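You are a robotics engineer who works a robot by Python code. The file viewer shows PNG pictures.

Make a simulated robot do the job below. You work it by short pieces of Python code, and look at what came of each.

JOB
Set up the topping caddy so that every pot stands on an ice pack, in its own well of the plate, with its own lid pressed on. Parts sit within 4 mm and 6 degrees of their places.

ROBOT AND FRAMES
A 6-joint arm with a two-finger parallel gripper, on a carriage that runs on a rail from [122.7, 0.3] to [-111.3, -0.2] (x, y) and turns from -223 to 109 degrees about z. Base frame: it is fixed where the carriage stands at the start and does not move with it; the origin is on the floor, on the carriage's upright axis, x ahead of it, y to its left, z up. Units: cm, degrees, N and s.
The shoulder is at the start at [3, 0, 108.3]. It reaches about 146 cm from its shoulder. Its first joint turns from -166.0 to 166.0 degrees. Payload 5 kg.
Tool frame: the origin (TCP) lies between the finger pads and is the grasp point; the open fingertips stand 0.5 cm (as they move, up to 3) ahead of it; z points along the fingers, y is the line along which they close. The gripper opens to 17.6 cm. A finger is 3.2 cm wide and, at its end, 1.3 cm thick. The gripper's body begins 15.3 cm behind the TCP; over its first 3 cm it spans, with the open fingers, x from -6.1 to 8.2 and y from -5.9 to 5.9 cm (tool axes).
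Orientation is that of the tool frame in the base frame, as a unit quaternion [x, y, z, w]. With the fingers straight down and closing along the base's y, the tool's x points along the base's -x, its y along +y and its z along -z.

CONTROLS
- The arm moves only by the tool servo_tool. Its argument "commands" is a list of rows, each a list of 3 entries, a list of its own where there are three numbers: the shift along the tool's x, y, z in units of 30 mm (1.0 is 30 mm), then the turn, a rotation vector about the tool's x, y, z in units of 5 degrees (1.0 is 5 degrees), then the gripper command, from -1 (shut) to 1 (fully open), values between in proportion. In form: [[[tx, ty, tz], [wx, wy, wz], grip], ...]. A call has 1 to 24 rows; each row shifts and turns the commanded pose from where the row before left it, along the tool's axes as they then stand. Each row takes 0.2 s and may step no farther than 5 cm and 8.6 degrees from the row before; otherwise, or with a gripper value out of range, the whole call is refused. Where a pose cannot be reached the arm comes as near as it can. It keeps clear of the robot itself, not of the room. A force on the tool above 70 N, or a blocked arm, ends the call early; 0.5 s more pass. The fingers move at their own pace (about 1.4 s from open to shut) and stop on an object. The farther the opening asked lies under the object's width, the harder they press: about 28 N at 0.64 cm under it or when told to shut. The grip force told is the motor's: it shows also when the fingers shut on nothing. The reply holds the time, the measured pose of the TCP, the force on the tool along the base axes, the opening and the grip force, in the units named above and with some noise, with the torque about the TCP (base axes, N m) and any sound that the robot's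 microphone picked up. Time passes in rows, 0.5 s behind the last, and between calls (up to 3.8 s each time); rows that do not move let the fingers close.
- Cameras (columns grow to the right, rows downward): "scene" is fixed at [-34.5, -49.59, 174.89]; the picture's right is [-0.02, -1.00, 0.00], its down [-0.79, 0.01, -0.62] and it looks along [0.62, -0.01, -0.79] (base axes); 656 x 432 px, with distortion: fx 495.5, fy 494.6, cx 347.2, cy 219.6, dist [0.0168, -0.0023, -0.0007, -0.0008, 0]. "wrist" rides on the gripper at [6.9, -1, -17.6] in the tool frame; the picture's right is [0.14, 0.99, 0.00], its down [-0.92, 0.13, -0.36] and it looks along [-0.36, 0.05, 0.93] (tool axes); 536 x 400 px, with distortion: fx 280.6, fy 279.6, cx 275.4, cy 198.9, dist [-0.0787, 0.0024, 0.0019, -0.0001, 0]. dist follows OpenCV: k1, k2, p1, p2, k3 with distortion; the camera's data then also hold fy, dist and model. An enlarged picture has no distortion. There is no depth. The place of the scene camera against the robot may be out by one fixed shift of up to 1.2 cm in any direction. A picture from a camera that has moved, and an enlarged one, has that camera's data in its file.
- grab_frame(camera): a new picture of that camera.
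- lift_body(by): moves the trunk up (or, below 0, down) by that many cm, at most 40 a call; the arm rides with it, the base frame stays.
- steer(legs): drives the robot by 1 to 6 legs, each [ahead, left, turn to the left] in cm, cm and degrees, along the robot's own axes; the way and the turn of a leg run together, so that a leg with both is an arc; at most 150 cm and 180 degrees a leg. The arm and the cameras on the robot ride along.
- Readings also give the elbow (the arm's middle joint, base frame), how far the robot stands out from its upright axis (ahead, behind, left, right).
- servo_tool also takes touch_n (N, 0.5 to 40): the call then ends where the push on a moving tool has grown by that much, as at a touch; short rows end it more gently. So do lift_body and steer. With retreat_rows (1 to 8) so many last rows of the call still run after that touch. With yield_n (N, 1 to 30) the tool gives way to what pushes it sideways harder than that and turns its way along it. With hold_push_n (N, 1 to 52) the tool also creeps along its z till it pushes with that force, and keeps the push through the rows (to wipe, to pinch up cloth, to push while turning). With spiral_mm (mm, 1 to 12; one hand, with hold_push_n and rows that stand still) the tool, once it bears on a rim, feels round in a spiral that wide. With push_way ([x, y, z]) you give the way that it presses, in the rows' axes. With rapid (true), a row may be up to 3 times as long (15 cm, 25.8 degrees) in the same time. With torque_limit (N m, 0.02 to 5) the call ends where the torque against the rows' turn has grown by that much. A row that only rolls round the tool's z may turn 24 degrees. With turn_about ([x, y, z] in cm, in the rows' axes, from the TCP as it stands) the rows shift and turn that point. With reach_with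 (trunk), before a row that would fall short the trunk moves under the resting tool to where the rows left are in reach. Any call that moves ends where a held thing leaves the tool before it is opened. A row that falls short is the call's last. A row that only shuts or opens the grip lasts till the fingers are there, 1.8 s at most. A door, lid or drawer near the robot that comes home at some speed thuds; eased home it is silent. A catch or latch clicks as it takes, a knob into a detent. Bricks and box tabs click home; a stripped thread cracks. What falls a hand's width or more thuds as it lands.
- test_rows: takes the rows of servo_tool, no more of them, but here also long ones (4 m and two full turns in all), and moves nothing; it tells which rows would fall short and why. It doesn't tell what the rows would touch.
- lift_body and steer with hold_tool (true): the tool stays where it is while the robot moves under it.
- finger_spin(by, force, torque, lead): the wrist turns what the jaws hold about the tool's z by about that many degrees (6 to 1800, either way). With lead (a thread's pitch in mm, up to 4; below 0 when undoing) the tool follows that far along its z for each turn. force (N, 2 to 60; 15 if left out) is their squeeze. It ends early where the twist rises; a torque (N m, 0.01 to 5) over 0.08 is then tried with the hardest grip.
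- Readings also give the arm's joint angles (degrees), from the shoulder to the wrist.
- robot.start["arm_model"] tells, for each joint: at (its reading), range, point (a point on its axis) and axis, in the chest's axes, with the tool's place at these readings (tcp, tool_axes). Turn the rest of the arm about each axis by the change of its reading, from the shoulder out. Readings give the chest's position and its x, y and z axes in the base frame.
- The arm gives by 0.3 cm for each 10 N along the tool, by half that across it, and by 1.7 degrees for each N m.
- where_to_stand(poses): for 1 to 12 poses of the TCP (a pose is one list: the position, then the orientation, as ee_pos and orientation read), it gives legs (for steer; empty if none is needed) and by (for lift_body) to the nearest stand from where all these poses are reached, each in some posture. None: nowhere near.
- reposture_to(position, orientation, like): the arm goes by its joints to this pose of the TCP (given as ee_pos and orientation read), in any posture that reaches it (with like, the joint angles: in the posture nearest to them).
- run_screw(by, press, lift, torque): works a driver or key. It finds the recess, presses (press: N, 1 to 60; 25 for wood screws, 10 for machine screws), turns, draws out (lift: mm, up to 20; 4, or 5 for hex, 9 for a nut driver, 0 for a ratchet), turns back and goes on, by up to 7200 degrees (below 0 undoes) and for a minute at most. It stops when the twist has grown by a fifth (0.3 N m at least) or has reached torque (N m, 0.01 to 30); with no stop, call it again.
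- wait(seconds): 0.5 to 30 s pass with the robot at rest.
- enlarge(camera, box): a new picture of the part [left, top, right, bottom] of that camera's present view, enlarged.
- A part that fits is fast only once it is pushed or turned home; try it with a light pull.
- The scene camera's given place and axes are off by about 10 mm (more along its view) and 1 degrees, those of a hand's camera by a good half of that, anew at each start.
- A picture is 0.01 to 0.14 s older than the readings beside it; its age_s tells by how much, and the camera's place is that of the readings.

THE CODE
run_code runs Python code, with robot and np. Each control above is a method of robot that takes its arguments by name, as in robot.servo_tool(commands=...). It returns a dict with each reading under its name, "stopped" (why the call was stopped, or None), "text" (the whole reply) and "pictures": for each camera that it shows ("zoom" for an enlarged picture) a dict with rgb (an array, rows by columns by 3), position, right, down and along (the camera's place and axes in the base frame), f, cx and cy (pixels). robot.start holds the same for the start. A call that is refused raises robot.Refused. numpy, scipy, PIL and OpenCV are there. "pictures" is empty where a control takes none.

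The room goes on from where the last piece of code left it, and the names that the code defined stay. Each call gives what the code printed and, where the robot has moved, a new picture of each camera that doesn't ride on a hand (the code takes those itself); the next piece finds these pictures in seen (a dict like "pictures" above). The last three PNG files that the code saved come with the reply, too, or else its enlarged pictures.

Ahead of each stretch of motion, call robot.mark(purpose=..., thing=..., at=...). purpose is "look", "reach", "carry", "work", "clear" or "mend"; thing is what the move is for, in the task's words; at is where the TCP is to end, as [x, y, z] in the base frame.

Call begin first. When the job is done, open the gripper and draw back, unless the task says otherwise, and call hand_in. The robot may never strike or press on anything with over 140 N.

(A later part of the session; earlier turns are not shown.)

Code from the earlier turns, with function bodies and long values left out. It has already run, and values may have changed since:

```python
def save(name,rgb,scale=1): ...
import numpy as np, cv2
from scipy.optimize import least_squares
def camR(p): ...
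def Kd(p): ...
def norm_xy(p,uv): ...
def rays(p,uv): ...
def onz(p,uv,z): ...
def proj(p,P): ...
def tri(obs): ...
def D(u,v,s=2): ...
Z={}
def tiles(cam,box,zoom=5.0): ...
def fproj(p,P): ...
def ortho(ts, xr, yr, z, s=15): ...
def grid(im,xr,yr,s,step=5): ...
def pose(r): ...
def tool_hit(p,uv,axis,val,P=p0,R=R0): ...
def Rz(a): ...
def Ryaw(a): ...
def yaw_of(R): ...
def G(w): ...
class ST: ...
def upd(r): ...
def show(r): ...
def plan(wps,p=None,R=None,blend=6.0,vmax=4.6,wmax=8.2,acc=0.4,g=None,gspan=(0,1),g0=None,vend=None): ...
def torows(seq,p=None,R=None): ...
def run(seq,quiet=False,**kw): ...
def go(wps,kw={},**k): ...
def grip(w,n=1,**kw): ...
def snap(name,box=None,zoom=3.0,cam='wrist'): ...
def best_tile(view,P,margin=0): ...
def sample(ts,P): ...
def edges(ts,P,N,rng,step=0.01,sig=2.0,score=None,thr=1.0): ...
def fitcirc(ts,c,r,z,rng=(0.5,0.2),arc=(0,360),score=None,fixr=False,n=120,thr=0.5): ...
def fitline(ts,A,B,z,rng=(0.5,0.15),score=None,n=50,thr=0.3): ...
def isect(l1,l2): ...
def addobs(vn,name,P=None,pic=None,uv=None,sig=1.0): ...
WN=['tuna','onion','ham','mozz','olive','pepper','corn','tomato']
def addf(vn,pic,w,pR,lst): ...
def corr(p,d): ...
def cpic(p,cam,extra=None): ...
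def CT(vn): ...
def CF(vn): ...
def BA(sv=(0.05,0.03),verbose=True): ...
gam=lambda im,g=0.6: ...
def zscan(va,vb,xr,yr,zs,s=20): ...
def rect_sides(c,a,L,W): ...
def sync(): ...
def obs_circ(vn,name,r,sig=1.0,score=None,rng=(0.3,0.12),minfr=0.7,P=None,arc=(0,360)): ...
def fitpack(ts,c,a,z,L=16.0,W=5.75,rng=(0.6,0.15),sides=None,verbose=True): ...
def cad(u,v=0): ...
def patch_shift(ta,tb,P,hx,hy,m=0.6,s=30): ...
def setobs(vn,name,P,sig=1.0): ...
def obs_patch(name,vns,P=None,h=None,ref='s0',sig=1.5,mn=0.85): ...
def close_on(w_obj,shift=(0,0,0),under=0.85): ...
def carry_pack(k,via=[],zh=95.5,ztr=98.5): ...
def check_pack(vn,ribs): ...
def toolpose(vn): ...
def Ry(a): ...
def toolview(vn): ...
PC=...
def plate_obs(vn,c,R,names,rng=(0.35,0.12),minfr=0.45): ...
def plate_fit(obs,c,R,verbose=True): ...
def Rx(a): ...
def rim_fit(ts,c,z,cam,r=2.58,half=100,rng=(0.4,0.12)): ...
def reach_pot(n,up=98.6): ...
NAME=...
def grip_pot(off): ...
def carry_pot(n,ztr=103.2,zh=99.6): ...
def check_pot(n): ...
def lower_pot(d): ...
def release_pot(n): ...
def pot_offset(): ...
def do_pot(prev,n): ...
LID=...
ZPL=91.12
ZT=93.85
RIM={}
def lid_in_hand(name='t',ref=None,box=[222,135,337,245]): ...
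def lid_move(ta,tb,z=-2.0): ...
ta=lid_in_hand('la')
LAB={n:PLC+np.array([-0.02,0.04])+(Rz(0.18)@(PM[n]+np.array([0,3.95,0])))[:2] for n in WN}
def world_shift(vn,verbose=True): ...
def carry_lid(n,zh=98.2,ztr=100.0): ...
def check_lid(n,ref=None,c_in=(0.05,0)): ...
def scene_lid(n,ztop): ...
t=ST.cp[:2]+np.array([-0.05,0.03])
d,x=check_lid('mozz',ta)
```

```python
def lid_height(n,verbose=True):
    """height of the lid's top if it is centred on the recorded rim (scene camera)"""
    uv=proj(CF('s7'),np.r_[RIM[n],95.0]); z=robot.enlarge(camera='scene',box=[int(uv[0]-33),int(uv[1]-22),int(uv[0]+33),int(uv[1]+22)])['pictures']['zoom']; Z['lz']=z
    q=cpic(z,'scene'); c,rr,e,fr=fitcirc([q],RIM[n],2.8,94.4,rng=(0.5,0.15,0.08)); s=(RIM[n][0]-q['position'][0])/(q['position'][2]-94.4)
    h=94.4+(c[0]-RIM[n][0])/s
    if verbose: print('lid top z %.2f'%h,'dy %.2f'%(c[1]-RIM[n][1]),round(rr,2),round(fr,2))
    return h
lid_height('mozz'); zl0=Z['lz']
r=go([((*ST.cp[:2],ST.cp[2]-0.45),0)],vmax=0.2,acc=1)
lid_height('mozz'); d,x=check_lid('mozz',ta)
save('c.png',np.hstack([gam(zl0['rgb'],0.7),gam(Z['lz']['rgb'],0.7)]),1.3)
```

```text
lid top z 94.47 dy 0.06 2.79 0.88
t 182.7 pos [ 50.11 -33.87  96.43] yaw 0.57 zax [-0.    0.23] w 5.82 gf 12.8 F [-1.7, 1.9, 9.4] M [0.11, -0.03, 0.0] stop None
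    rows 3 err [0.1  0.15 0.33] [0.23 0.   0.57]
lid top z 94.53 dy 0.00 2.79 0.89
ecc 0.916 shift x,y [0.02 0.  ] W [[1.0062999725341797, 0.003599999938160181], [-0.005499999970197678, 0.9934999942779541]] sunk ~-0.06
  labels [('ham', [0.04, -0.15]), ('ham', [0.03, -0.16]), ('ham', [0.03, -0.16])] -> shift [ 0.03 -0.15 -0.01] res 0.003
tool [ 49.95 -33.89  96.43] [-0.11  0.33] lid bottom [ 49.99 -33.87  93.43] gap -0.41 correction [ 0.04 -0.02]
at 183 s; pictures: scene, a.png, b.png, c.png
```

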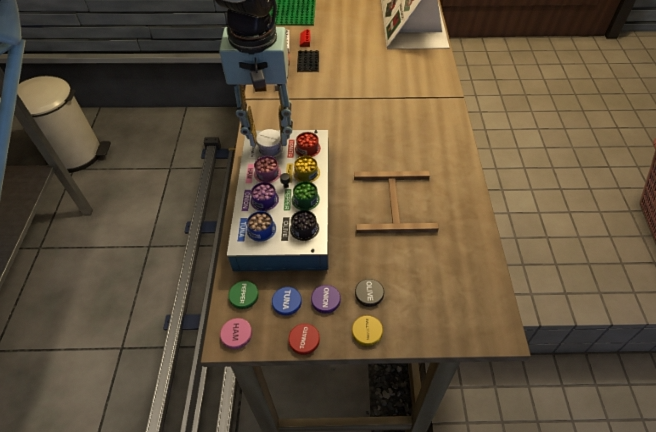

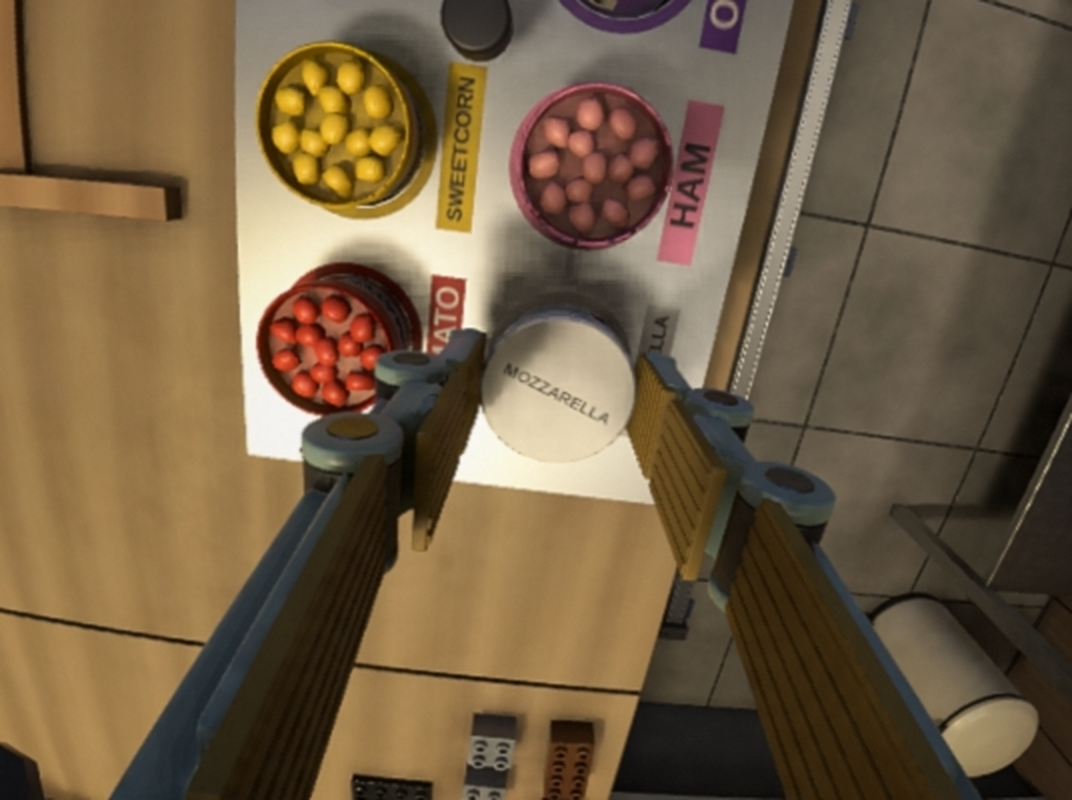

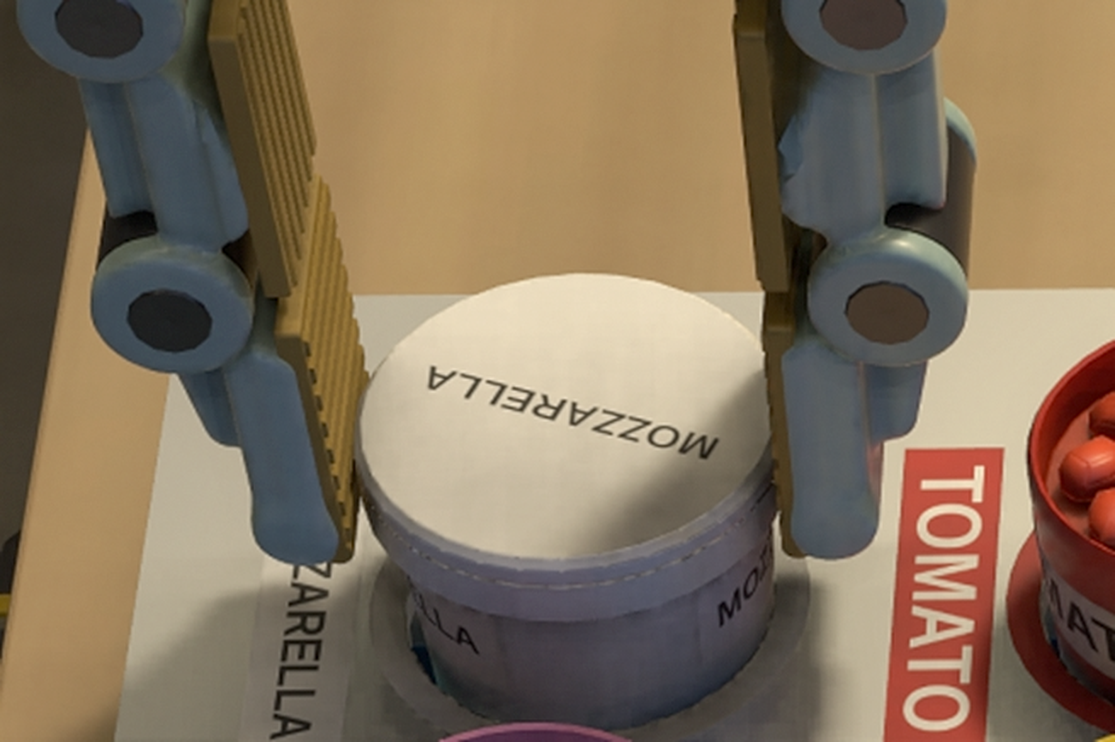

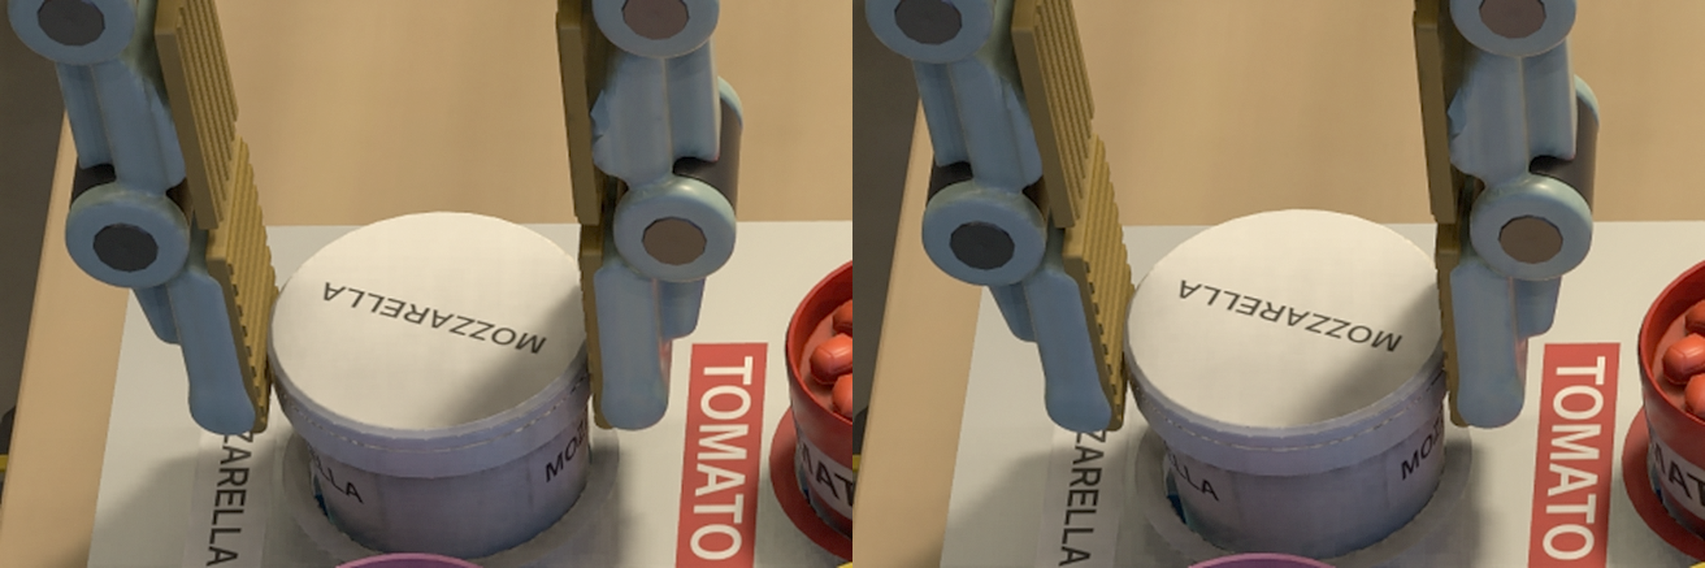

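```python
q=ST.cp.copy()
r=run([(q+[0,0,-0.15],ST.cR,G(5.15)),(q+[0,0,-0.32],ST.cR,G(5.15))]); lid_height('mozz'); zl1=Z['lz']
r=go([((*q[:2],96.95),0)],vmax=0.45,acc=1)
r=upd(robot.wait(seconds=0.5)); show(r)
lid_height('mozz')
save('c.png',np.hstack([gam(zl1['rgb'],0.7),gam(Z['lz']['rgb'],0.7)]),1.3)
```

```text
t 183.3 pos [ 50.11 -33.86  96.42] yaw 0.57 zax [0.11 0.  ] w 5.82 gf 26.7 F [-2.0, 2.3, 14.3] M [0.16, 0.03, 0.0] stop None
    rows 2 err [0.1  0.16 0.64] [ 0.   -0.11  0.57]
lid top z 94.51 dy 0.00 2.8 0.88
t 184.4 pos [ 50.03 -33.9   96.9 ] yaw 0.46 zax [-0.11 -0.12] w 5.82 gf 26.7 F [-0.2, -0.4, -1.7] M [0.02, 0.02, -0.02] stop None
    rows 3 err [ 0.02  0.12 -0.05] [-0.11  0.11  0.46]
t 184.9 pos [ 50.04 -33.89  96.92] yaw 0.46 zax [ 0.   -0.11] w 5.82 gf 26.9 F [0.1, -0.1, -0.7] M [0.01, 0.01, 0.0] stop None
    mean force: [-0.08, 0.04, -1.07]
lid top z 94.72 dy -0.01 2.75 0.49
at 185 s; pictures: scene, c.png
```

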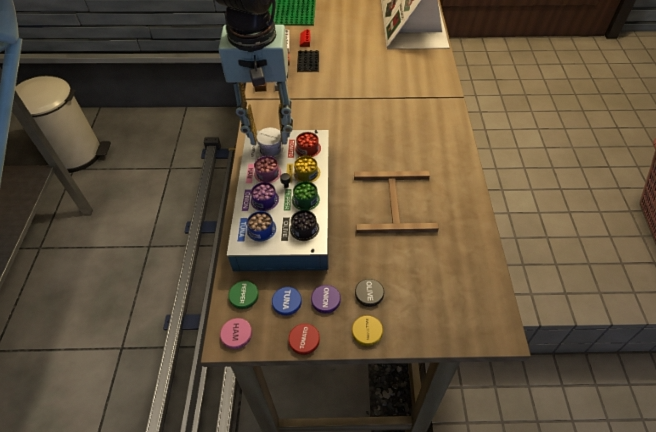

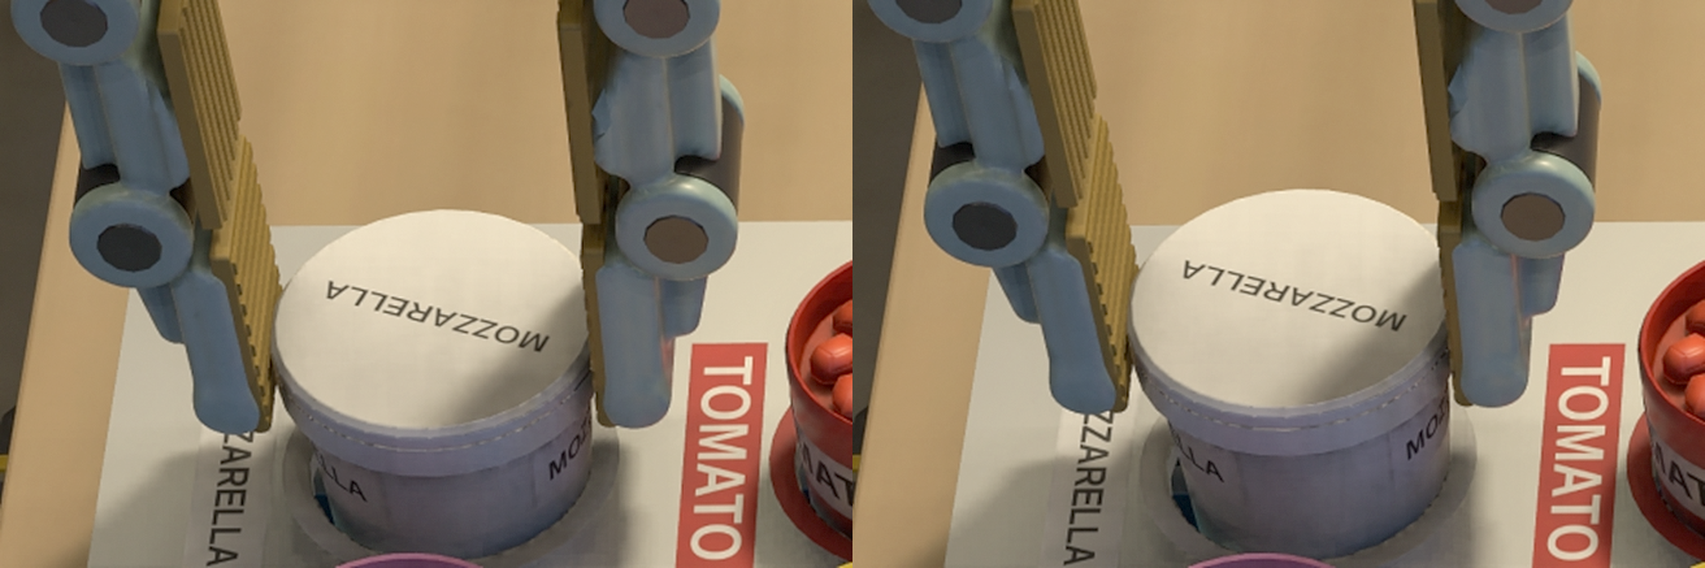

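```python
r=go([((*ST.cp[:2],96.2),0)],kw=dict(touch_n=3),vmax=0.3,acc=1)
SH=np.array([0.1,-0.1]); LDONE=[]
def release_lid(n):
    robot.mark(purpose='clear',thing=NAME[n]+' lid',at=[*ST.cp[:2],99.5])
    if ST.r['wrist_force'][2]>5:   # take the push off as the fingers open
        q=ST.cp+[0,0,0.03*ST.r['wrist_force'][2]]; run([(q,ST.cR,ST.g),(q,ST.cR,G(6.8))])
    else: grip(6.8)
    LDONE.append(n)
def reach_lid(n,yaw=0):
    c=ST.cp.copy(); t=np.array(LID[n])+np.array([0.12,-0.03]); d=(t-c[:2])/np.linalg.norm(t-c[:2])
    robot.mark(purpose='reach',thing=NAME[n]+' lid',at=[*t,87.9])
    r=go([((*c[:2],100),0),((*(t-0.6*d),99.3),yaw*0.97),((*t,93),yaw),((*t,89.4),yaw)],blend=[1.5,3,1],vend=0.25); assert not r['stopped']
    v=snap('t',[215,125,345,245],3.3); p,R=toolpose('t'); save('c.png',v['full']['rgb'],1.5)
    c,rr,e,fr=fitcirc(toolview('t'),(0,0),2.88,85.9-p[2],rng=(0.45,0.12)); print('lid under hand',c,round(rr,3),round(fr,2))
    assert fr>0.5 and abs(rr-2.88)<0.15 and np.abs(c).max()<0.5
    t=ST.cp[:2]+0.8*(Rz(yaw)[:2,:2]@c)
    r=go([((*t,89.0),yaw),((*t,87.4),yaw)],kw=dict(touch_n=3),vmax=0.4,acc=1,blend=0.1); assert r['stopped'] and ST.p[2]<88.25
    r=grip(5.42)
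    if r['grip_force']<9: r=upd(robot.wait(seconds=0.5)); show(r)
    assert abs(r['grip_width']-5.82)<0.2 and r['grip_force']>9
    v=snap('la',[222,135,337,245],3.6); ts=toolview('la')
    c1,r1,e,f1=fitcirc(ts,(0,0),2.93,-2.07,rng=(0.3,0.08),arc=(-70,70),fixr=True)
    c2,r2,e,f2=fitcirc(ts,c1,2.81,-1.95,rng=(0.1,0.05))
    print('in hand',c1,round(f1,2),'top disc',c2,round(r2,3),round(f2,2))
    return ts,np.array([c1[0],0])
release_lid('mozz')
ref,cin=reach_lid('tomato'); lid_height('mozz')
carry_lid('tomato',zh=97.7); d,x=check_lid('tomato',ref,cin); c=scene_lid('tomato',toolpose('h')[0][2]-x[2]-1.95)
```

```text
t 186.2 pos [ 50.01 -34.03  96.43] yaw 0.46 zax [ 0.   -0.11] w 5.82 gf 26.8 F [-0.9, -0.3, -0.3] M [0.04, 0.03, -0.01] stop stopped in row 3: the force on the tool changed by as much as was asked; the commanded pose now lies on the row's line, as far along as the tool got
    rows 3 err [ 0.   -0.01  0.  ] [-0.11  0.    0.46]
t 186.9 pos [ 50.01 -34.03  96.43] yaw 0.46 zax [ 0.   -0.11] w 6.8 gf 0.0 F [0.1, -0.7, 0.7] M [-0.01, -0.02, 0.02] stop None
    mean force: [0.15, 0.13, 0.22]
    rows 1 err [ 0.   -0.01  0.  ] [-0.11  0.    0.46]
t 190.4 pos [  5.17 -43.03  89.52] yaw 0.46 zax [-0.11 -0.12] w 6.8 gf 0.0 F [0.1, 0.0, 0.0] M [-0.04, -0.04, 0.0] stop None
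    rows 15 err [ 0.14 -0.09  0.12] [-0.11  0.11  0.46]
lid under hand [-0.17  0.18] 2.772 0.96
t 192.2 pos [  4.97 -42.78  87.92] yaw 0.46 zax [ 0.   -0.11] w 6.8 gf 0.1 F [0.1, -0.3, 1.9] M [0.02, -0.02, 0.03] stop stopped in row 6: the force on the tool changed by as much as was asked; the commanded pose now lies on the row's line, as far along as the tool got
    rows 6 err [0.08 0.02 0.  ] [-0.11  0.    0.46]
t 193.0 pos [  5.02 -42.83  87.95] yaw 0.34 zax [0. 0.] w 5.74 gf 13.2 F [-0.3, 0.0, 2.9] M [0.02, -0.01, -0.02] stop None
    mean force: [0.12, -0.25, 1.61]
    rows 1 err [ 0.13 -0.03  0.03] [0.   0.   0.34]
in hand [-0.16  0.01] 0.76 top disc [-0.12 -0.03] 2.834 0.55
lid top z 94.39 dy -0.16 2.92 0.78
t 197.1 pos [ 50.06 -42.54  97.64] yaw 0.34 zax [0. 0.] w 5.74 gf 13.2 F [-0.4, 1.9, 0.7] M [0.01, 0.0, 0.02] stop None
    rows 18 err [-0.03  0.04 -0.06] [0.   0.   0.34]
t 197.6 pos [ 50.05 -42.54  97.66] yaw 0.34 zax [0. 0.] w 5.74 gf 13.0 F [-0.2, -1.0, -0.8] M [0.03, 0.02, 0.01] stop None
    mean force: [-0.03, -0.22, -0.32]
ecc 0.987 shift x,y [ 0. -0.] W [[0.998199999332428, -0.00139999995008111], [-0.0032999999821186066, 0.9977999925613403]] sunk ~-0.00
no labels
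Traceback (most recent call last):
  File "code70", line 28, in <module>
    carry_lid('tomato',zh=97.7); d,x=check_lid('tomato',ref,cin); c=scene_lid('tomato',toolpose('h')[0][2]-x[2]-1.95)
                                     ~~~~~~~~~^^^^^^^^^^^^^^^^^^
  File "code64", line 27, in check_lid
    d=RIM[n]+x[:2]-lid[:2]; print('tool',p,np.degrees(R[:2,2]),'lid bottom',lid,'gap %.2f'%(lid[2]-ZT-x[2]),'correction',d)
             ~^^^^
TypeError: 'NoneType' object is not subscriptable
at 198 s; pictures: scene, c.png, a.png
```

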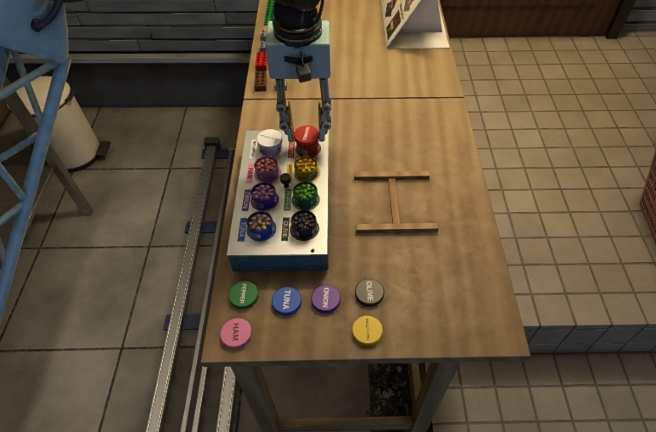

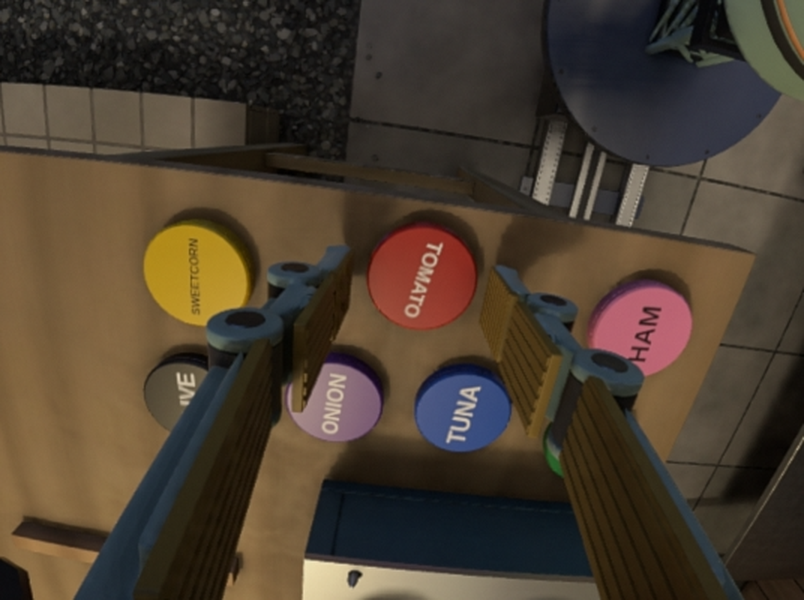

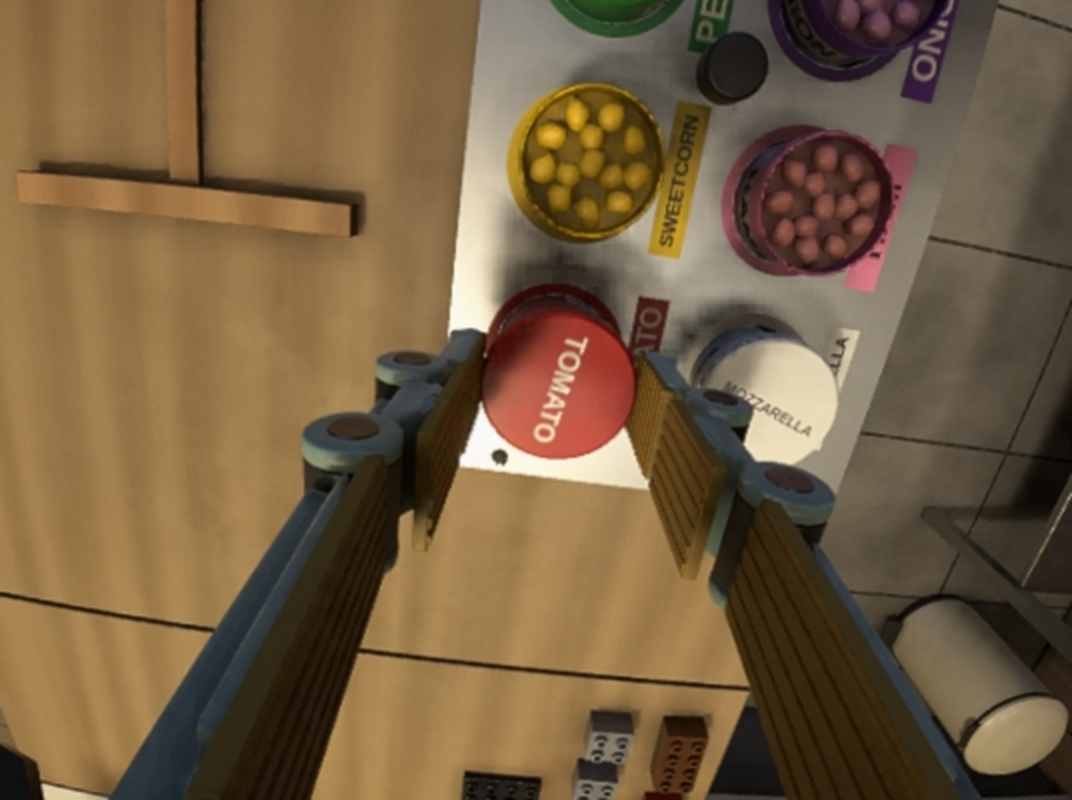

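```python
def moved(ts,Rm,a,b):
    out=[]
    for t in ts:
        q=dict(t); q['position']=Rm@(t['position']-a)+b
        for k in('right','down','along'): q[k]=Rm@t[k]
        out.append(q)
    return out
b0=np.array([38.18,-38.10,ZPL]); REF0=moved(CT('w0'),Rz(0.16-0.29),PC,b0)
ds=[]
for n in('tuna','onion','ham','tomato','pepper','olive','mozz'):
    dd,c=patch_shift(CT('s7'),REF0,np.r_[LAB[n],ZPL],1.4,0.8,m=0.5); print(n,dd,round(c,2))
    if c>0.85 and n in('ham','tomato','pepper','onion'): ds.append(dd)
REF0=moved(CT('w0'),Rz(0.16-0.29),PC,b0-np.r_[np.mean(ds,0),0])
S7=CT('s7')
def world_shift(vn,verbose=True):
    ts=CT(vn); f=CF(vn); A=[];b=[];used=[]
    for n in WN:
        for off in(-1.6,0,1.6):
            P=np.r_[LAB[n]+[off,0],ZPL]
            if best_tile({'tiles':ts},P)[1]<25: continue
            d,c=patch_shift(REF0 if n=='corn' else S7,ts,P,1.4,0.8,m=0.5)
            if c>0.82:
                s=(P[:2]-f['position'][:2])/(f['position'][2]-ZPL)
                A+=[[1,0,s[0]],[0,1,s[1]]]; b+=list(d); used.append((n,off,np.round(d,2).tolist(),round(c,2)))
    if not A: print('no labels'); return np.array([0.18,-0.12,0])
    A=np.array(A+[[0,0,0.15]]);b=np.array(b+[0]); x=least_squares(lambda x:A@x-b,np.zeros(3),loss='soft_l1',f_scale=0.02).x
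    if verbose: print('  labels',[(u[0],u[2]) for u in used],'-> shift',x,'res %.3f'%np.abs(A@x-b)[:-1].max())
    return x
cin=np.array([-0.13,0])
d,x=check_lid('tomato',ref,cin); c=scene_lid('tomato',toolpose('h')[0][2]-x[2]-1.95)
save('c.png',grid(gam(ortho(toolview('h'),(-4,4),(-4,4),-1.95,90),0.8),(-4,4),(-4,4),90,1))
```

```text
tuna [ 0.01 -0.02] 0.92
onion [-0.01 -0.03] 0.95
ham [-0.01 -0.02] 0.89
tomato [0.01 0.  ] 0.96
pepper [-0.   -0.01] 0.96
olive [ 0.01 -0.01] 0.96
mozz [-0.   -0.01] 0.9
ecc 0.988 shift x,y [ 0. -0.] W [[0.9983000159263611, -0.00139999995008111], [-0.002099999925121665, 0.9980000257492065]] sunk ~-0.00
  labels [('tomato', [0.06, -0.13])] -> shift [ 0.06 -0.13 -0.  ] res 0.000
tool [ 50.11 -42.41  97.58] [ 0.06 -0.04] lid bottom [ 49.98 -42.41  94.58] gap 0.73 correction [ 0.06 -0.2 ]
scene: lid top vs rim [0.06 0.08] 2.797 0.93
at 198 s; pictures: a.png, b.png, c.png
```

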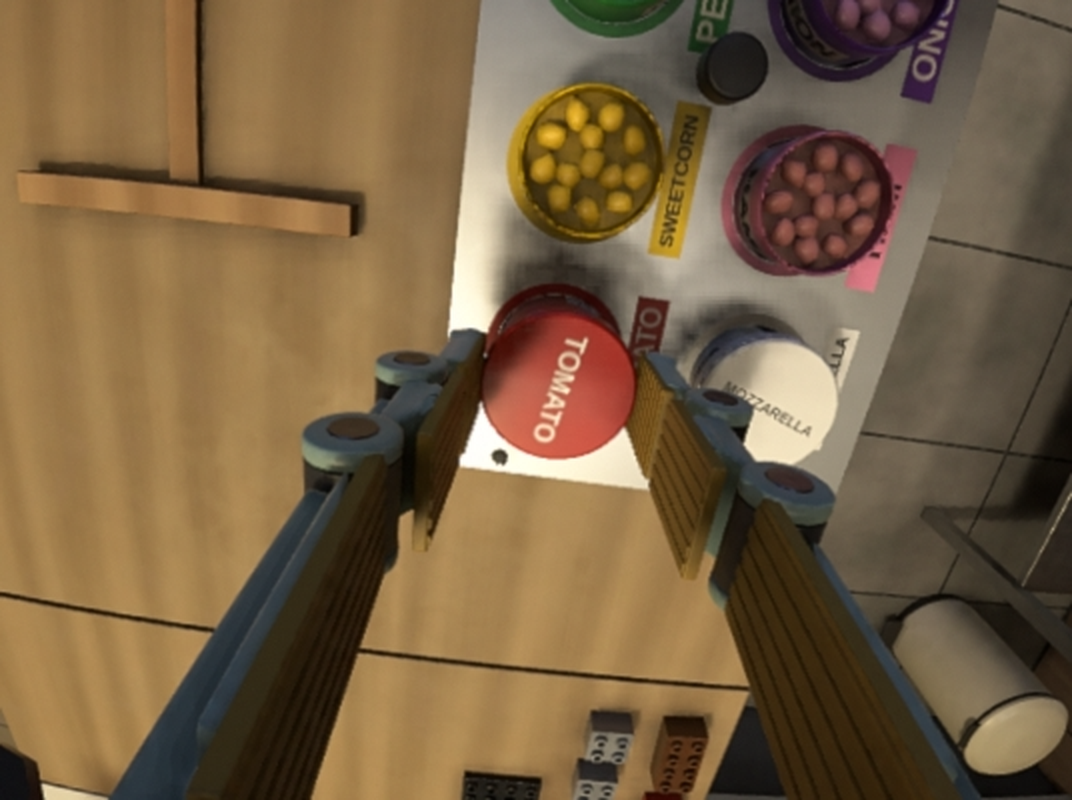

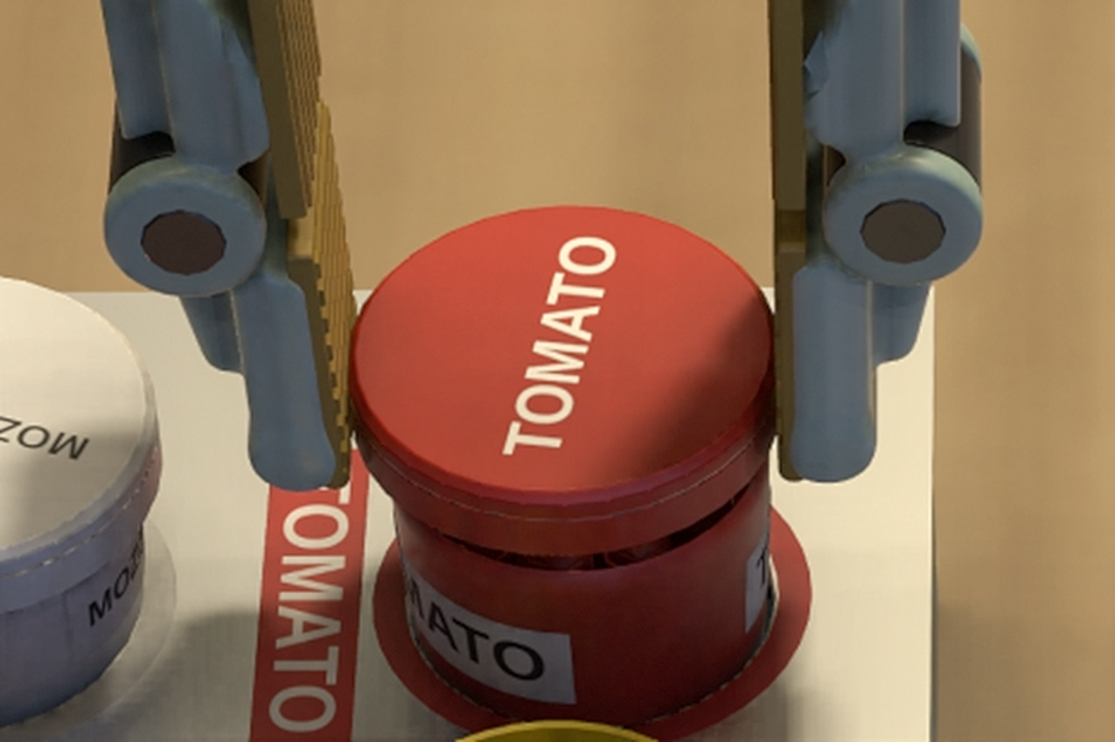

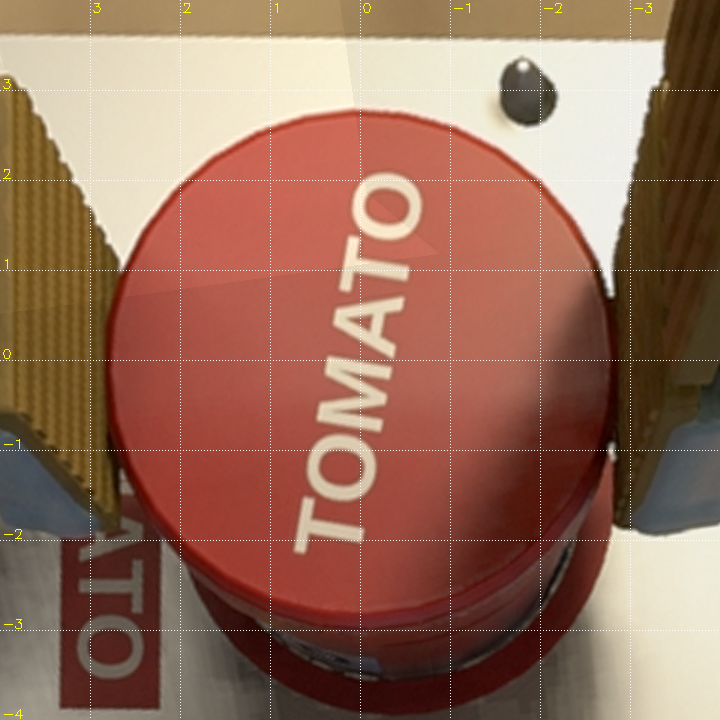

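```python
def press_lid(n,d):
    t=ST.cp[:2]+np.array(d)
    robot.mark(purpose='work',thing=NAME[n]+' lid',at=[*t,96.4])
    r=go([((*t,97.1),0),((*t,95.6),0)],kw=dict(touch_n=11),vmax=0.25,acc=1,blend=0.15)
    h=lid_height(n); save('b.png',gam(Z['lz']['rgb'],0.8),1.5)
    return 'snap' in r['text'],h
print(press_lid('tomato',(-0.04,-0.11)))
```

```text
t 199.9 pos [ 50.14 -42.62  96.31] yaw 0.34 zax [0. 0.] w 5.74 gf 12.6 F [0.2, 0.1, 0.1] M [0.04, -0.06, 0.03] stop stopped in row 9: the force on the tool changed by as much as was asked; the commanded pose now lies on the row's line, as far along as the tool got
    heard: snap
    rows 9 err [0.09 0.07 0.  ] [0.   0.   0.34]
lid top z 94.53 dy 0.02 2.79 0.84
(True, np.float64(94.53008693350334))
at 200 s; pictures: scene, b.png
```

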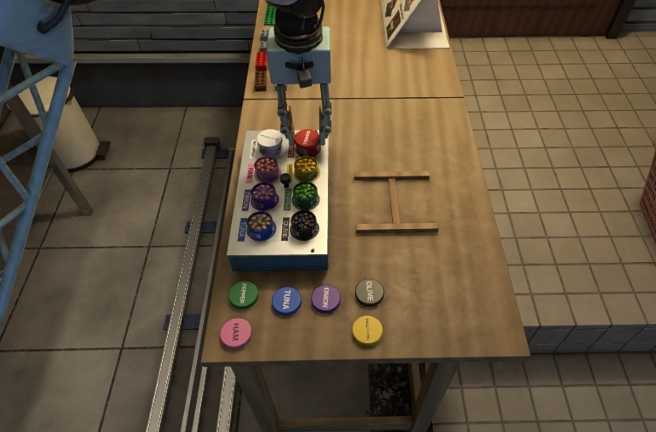

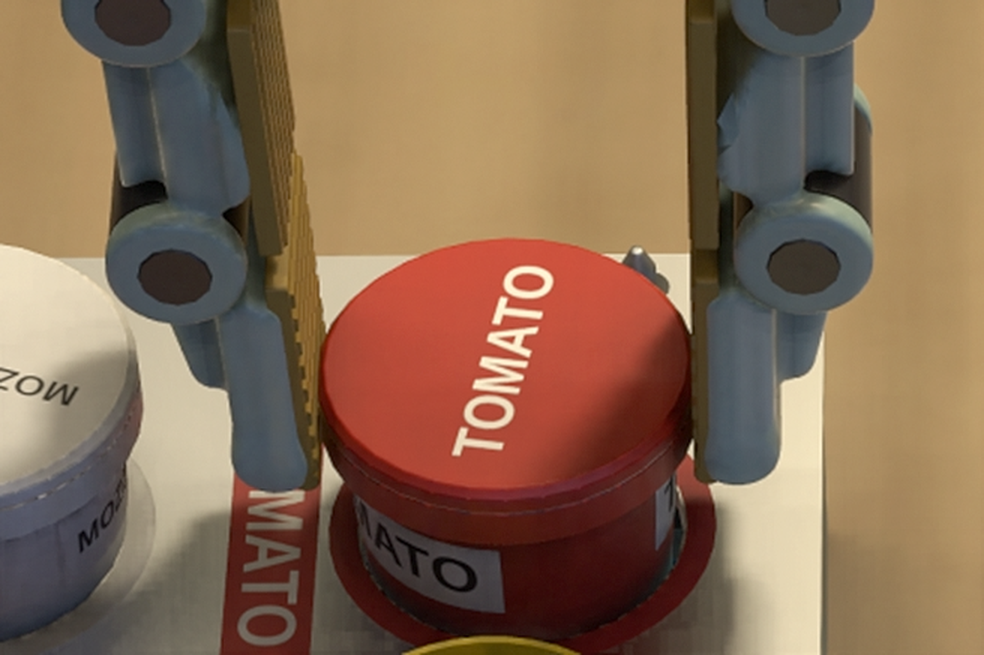

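```python
def in_hand(vn):
    ts=toolview(vn); best=None
    for c0 in((0,0),(0.08,0),(-0.08,0)):
        c,r_,e,f=fitcirc(ts,c0,2.79,-1.95,rng=(0.1,0.05),fixr=True)
        if best is None or f>best[1]: best=(c,f)
    print('top disc in hand',best[0],round(best[1],2)); return np.array([best[0][0],0])
def fetch_lid(prev,n,yaw=0):
    release_lid(prev); ref,_=reach_lid(n,yaw); cin=in_hand('la')
    carry_lid(n,zh=97.7); d,x=check_lid(n,ref,cin); c=scene_lid(n,toolpose('h')[0][2]-x[2]-1.95)
    ds=RIM[n]-c; dd=np.array([0.5*(d[0]+ds[0]),0.25*d[1]+0.75*ds[1]]); print('wrist',d,'scene',ds,'use',dd)
    return dd,np.abs(d-ds).max()
dd,dis=fetch_lid('tomato','ham')
```

```text
t 200.7 pos [ 50.12 -42.63  96.31] yaw 0.34 zax [0. 0.] w 6.79 gf 0.0 F [0.2, 0.5, -0.3] M [0.02, -0.02, 0.01] stop None
    mean force: [-0.19, -0.13, 0.16]
    rows 1 err [0.07 0.06 0.  ] [0.   0.   0.34]
t 204.3 pos [  6.36 -30.23  89.55] yaw 0.34 zax [0. 0.] w 6.79 gf 0.1 F [0.4, -0.4, -0.3] M [0.04, 0.02, 0.0] stop None
    rows 15 err [ 0.   -0.15  0.15] [0.   0.   0.34]
lid under hand [-0.01  0.26] 2.814 0.81
t 206.2 pos [  6.32 -29.99  88.05] yaw 0.34 zax [0. 0.] w 6.79 gf 0.0 F [1.2, 0.8, 1.3] M [0.06, -0.01, -0.02] stop stopped in row 6: the force on the tool changed by as much as was asked; the commanded pose now lies on the row's line, as far along as the tool got
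    rows 6 err [-0.03 -0.12  0.  ] [0.   0.   0.34]
t 206.7 pos [  6.32 -29.99  88.09] yaw 0.34 zax [0. 0.] w 5.83 gf 10.4 F [0.1, 0.9, -0.1] M [-0.02, 0.04, -0.04] stop None
    mean force: [-0.48, 0.59, 1.06]
    rows 1 err [-0.03 -0.12  0.04] [0.   0.   0.34]
in hand [-0.01 -0.  ] 0.89 top disc [ 0.05 -0.02] 2.815 0.72
top disc in hand [ 0.   -0.01] 0.98
t 210.4 pos [ 42.1  -33.77  97.52] yaw 0.34 zax [0. 0.] w 5.83 gf 16.1 F [0.4, -0.4, 0.0] M [-0.01, -0.03, -0.01] stop None
    rows 16 err [-0.07  0.02 -0.18] [0.   0.   0.34]
t 210.9 pos [ 42.11 -33.79  97.52] yaw 0.34 zax [0. 0.] w 5.83 gf 15.8 F [1.1, -0.3, -1.0] M [0.0, 0.02, 0.01] stop None
    mean force: [-0.31, 0.27, -0.2]
ecc 0.981 shift x,y [0. 0.] W [[0.9896000027656555, -0.0006000000284984708], [-0.002899999963119626, 0.9980000257492065]] sunk ~-0.00
  labels [('onion', [0.22, -0.1]), ('onion', [0.21, -0.11]), ('onion', [0.2, -0.11]), ('mozz', [0.15, -0.15]), ('mozz', [0.15, -0.15]), ('pepper', [0.19, -0.06]), ('pepper', [0.19, -0.07]), ('pepper', [0.17, -0.08])] -> shift [ 0.2  -0.09 -0.08] res 0.041
tool [ 42.1  -33.75  97.5 ] [0.11 0.04] lid bottom [ 42.1  -33.75  94.5 ] gap 0.74 correction [ 0.17 -0.03]
scene: lid top vs rim [-0.18 -0.04] 2.798 0.87
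wrist [ 0.17 -0.03] scene [0.18 0.04] use [0.18 0.02]
at 211 s; pictures: scene, c.png, a.png, b.png
```

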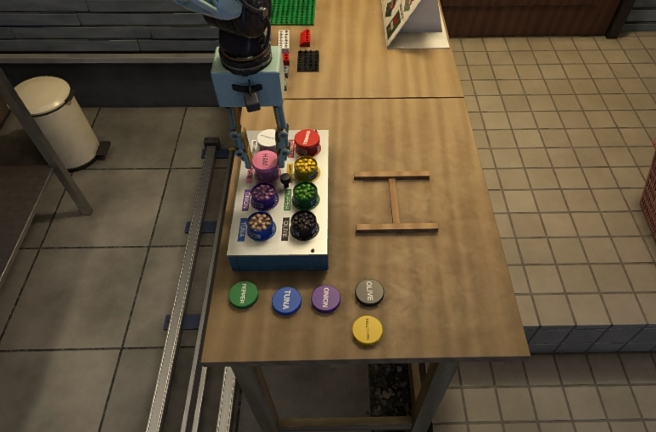

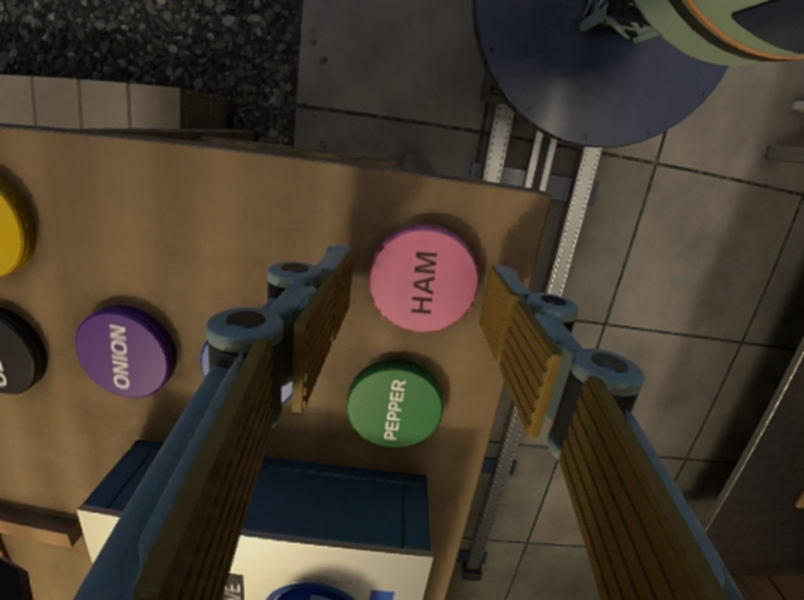

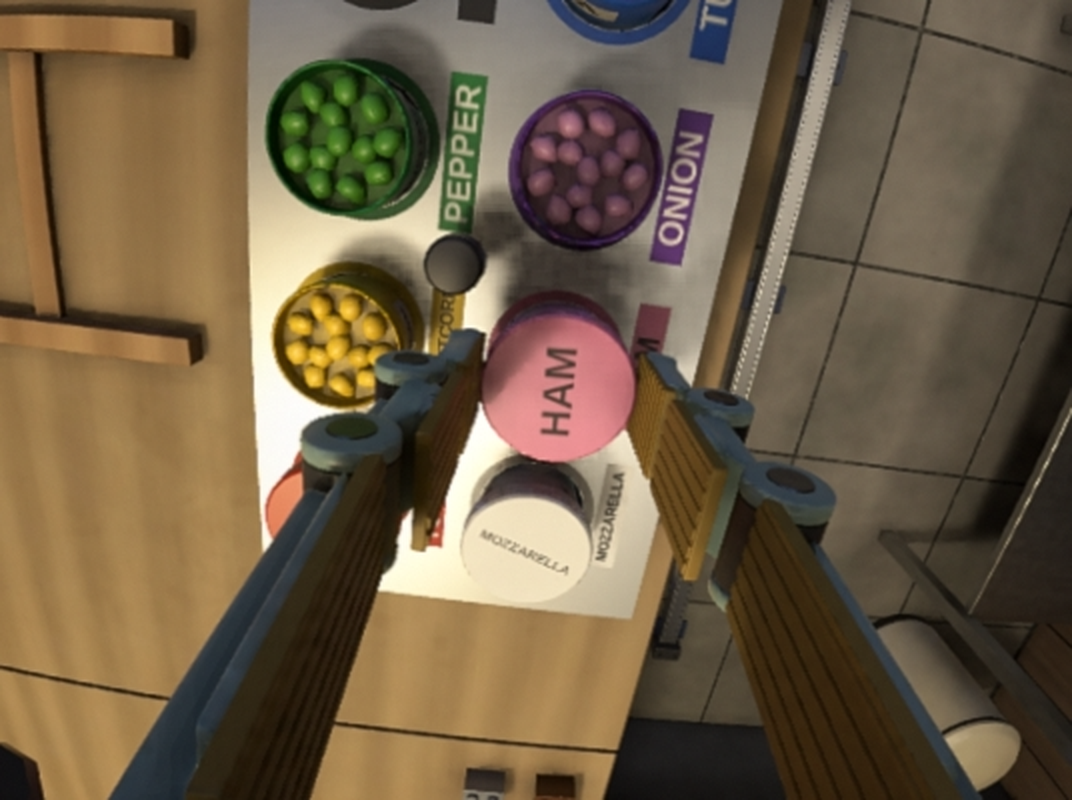

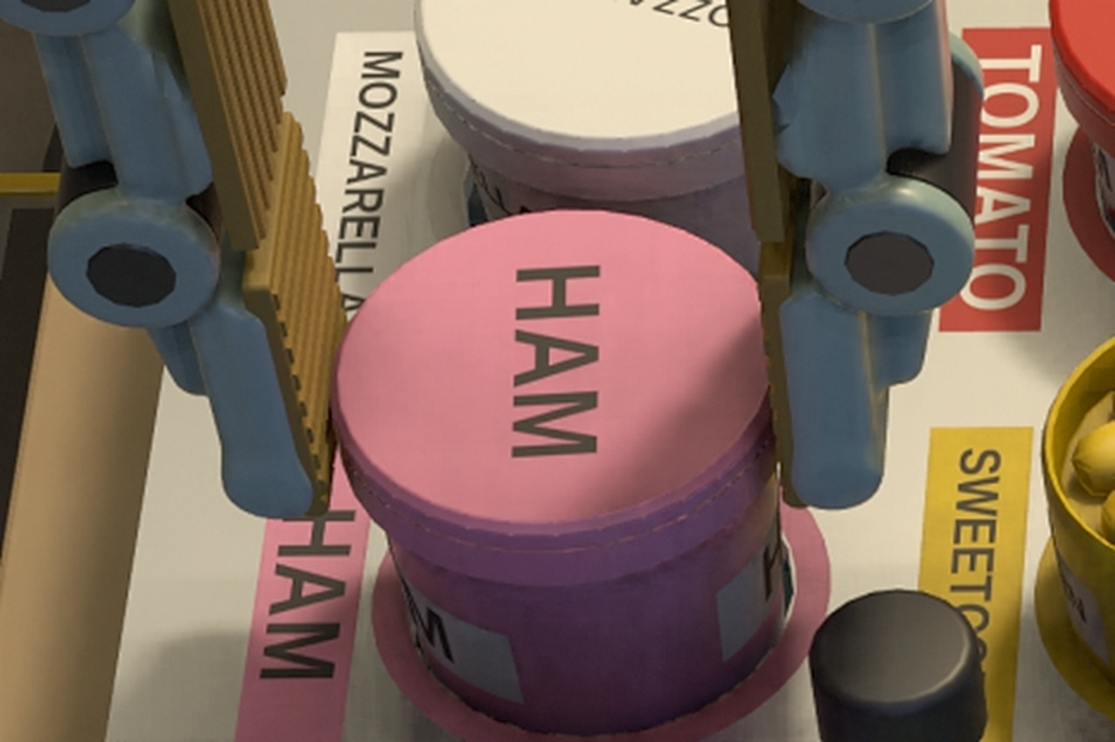

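```python
ok,h=press_lid('ham',dd*0.9); print(ok,h); assert ok and h<94.75
dd,dis=fetch_lid('ham','corn')
```

```text
t 213.0 pos [ 42.24 -33.68  96.53] yaw 0.34 zax [0. 0.] w 5.83 gf 16.0 F [0.3, -0.8, -0.4] M [-0.03, -0.01, -0.01] stop stopped in row 8: the force on the tool changed by as much as was asked; the commanded pose now lies on the row's line, as far along as the tool got
    heard: snap
    rows 9 err [-0.09  0.09  0.  ] [0.   0.   0.34]
lid top z 94.66 dy 0.06 2.8 0.88
True 94.66135956894908
t 213.7 pos [ 42.24 -33.7   96.52] yaw 0.34 zax [0. 0.] w 6.74 gf 0.1 F [-0.2, 0.1, 0.0] M [0.0, 0.04, 0.02] stop None
    mean force: [-0.22, 0.04, -0.23]
    rows 1 err [-0.09  0.07 -0.01] [0.   0.   0.34]
t 217.0 pos [  6.65 -55.18  89.37] yaw 0.34 zax [-0.    0.11] w 6.74 gf 0.1 F [0.6, -0.3, -0.3] M [0.03, -0.03, 0.01] stop None
    rows 14 err [ 0.09 -0.3  -0.03] [0.11 0.   0.34]
lid under hand [-0.11  0.25] 2.82 0.77
t 218.6 pos [  6.75 -54.96  87.88] yaw 0.34 zax [0. 0.] w 6.74 gf 0.1 F [0.0, 0.3, -0.3] M [0.0, 0.03, 0.0] stop stopped in row 6: the force on the tool changed by as much as was asked; the commanded pose now lies on the row's line, as far along as the tool got
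    rows 6 err [ 0.28 -0.28  0.  ] [0.   0.   0.34]
t 219.5 pos [  6.54 -54.84  87.96] yaw 0.34 zax [0. 0.] w 5.84 gf 15.7 F [0.0, 0.2, -0.2] M [0.0, -0.03, 0.0] stop None
    mean force: [0.09, -0.04, 0.79]
    rows 1 err [ 0.07 -0.16  0.08] [0.   0.   0.34]
in hand [-0.1 -0. ] 0.98 top disc [-0.04  0.01] 2.811 0.74
top disc in hand [-0.08  0.  ] 0.8
t 223.2 pos [ 42.12 -42.4   97.7 ] yaw 0.34 zax [0. 0.] w 5.84 gf 15.9 F [0.3, 0.4, -0.1] M [-0.04, 0.02, -0.01] stop None
    rows 16 err [-0.    0.09  0.  ] [0.   0.   0.34]
t 223.7 pos [ 42.1  -42.41  97.7 ] yaw 0.34 zax [0. 0.] w 5.84 gf 15.5 F [-0.8, 0.8, -0.1] M [0.01, -0.01, 0.01] stop None
    mean force: [-0.34, -0.11, -0.29]
ecc 0.960 shift x,y [ 0. -0.] W [[0.9911999702453613, -0.0010000000474974513], [0.003000000026077032, 0.998199999332428]] sunk ~-0.00
  labels [('olive', [0.18, -0.13]), ('pepper', [0.15, -0.15]), ('pepper', [0.14, -0.16]), ('pepper', [0.12, -0.16]), ('tomato', [0.04, -0.21]), ('tomato', [0.03, -0.22]), ('tomato', [0.02, -0.22])] -> shift [ 0.13 -0.14 -0.16] res 0.048
tool [ 42.09 -42.39  97.68] [ 0.03 -0.01] lid bottom [ 42.02 -42.39  94.68] gap 0.99 correction [ 0.14 -0.14]
scene: lid top vs rim [-0.21  0.06] 2.8 0.93
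wrist [ 0.14 -0.14] scene [ 0.21 -0.06] use [ 0.17 -0.08]
at 224 s; pictures: scene, c.png, a.png, b.png
```

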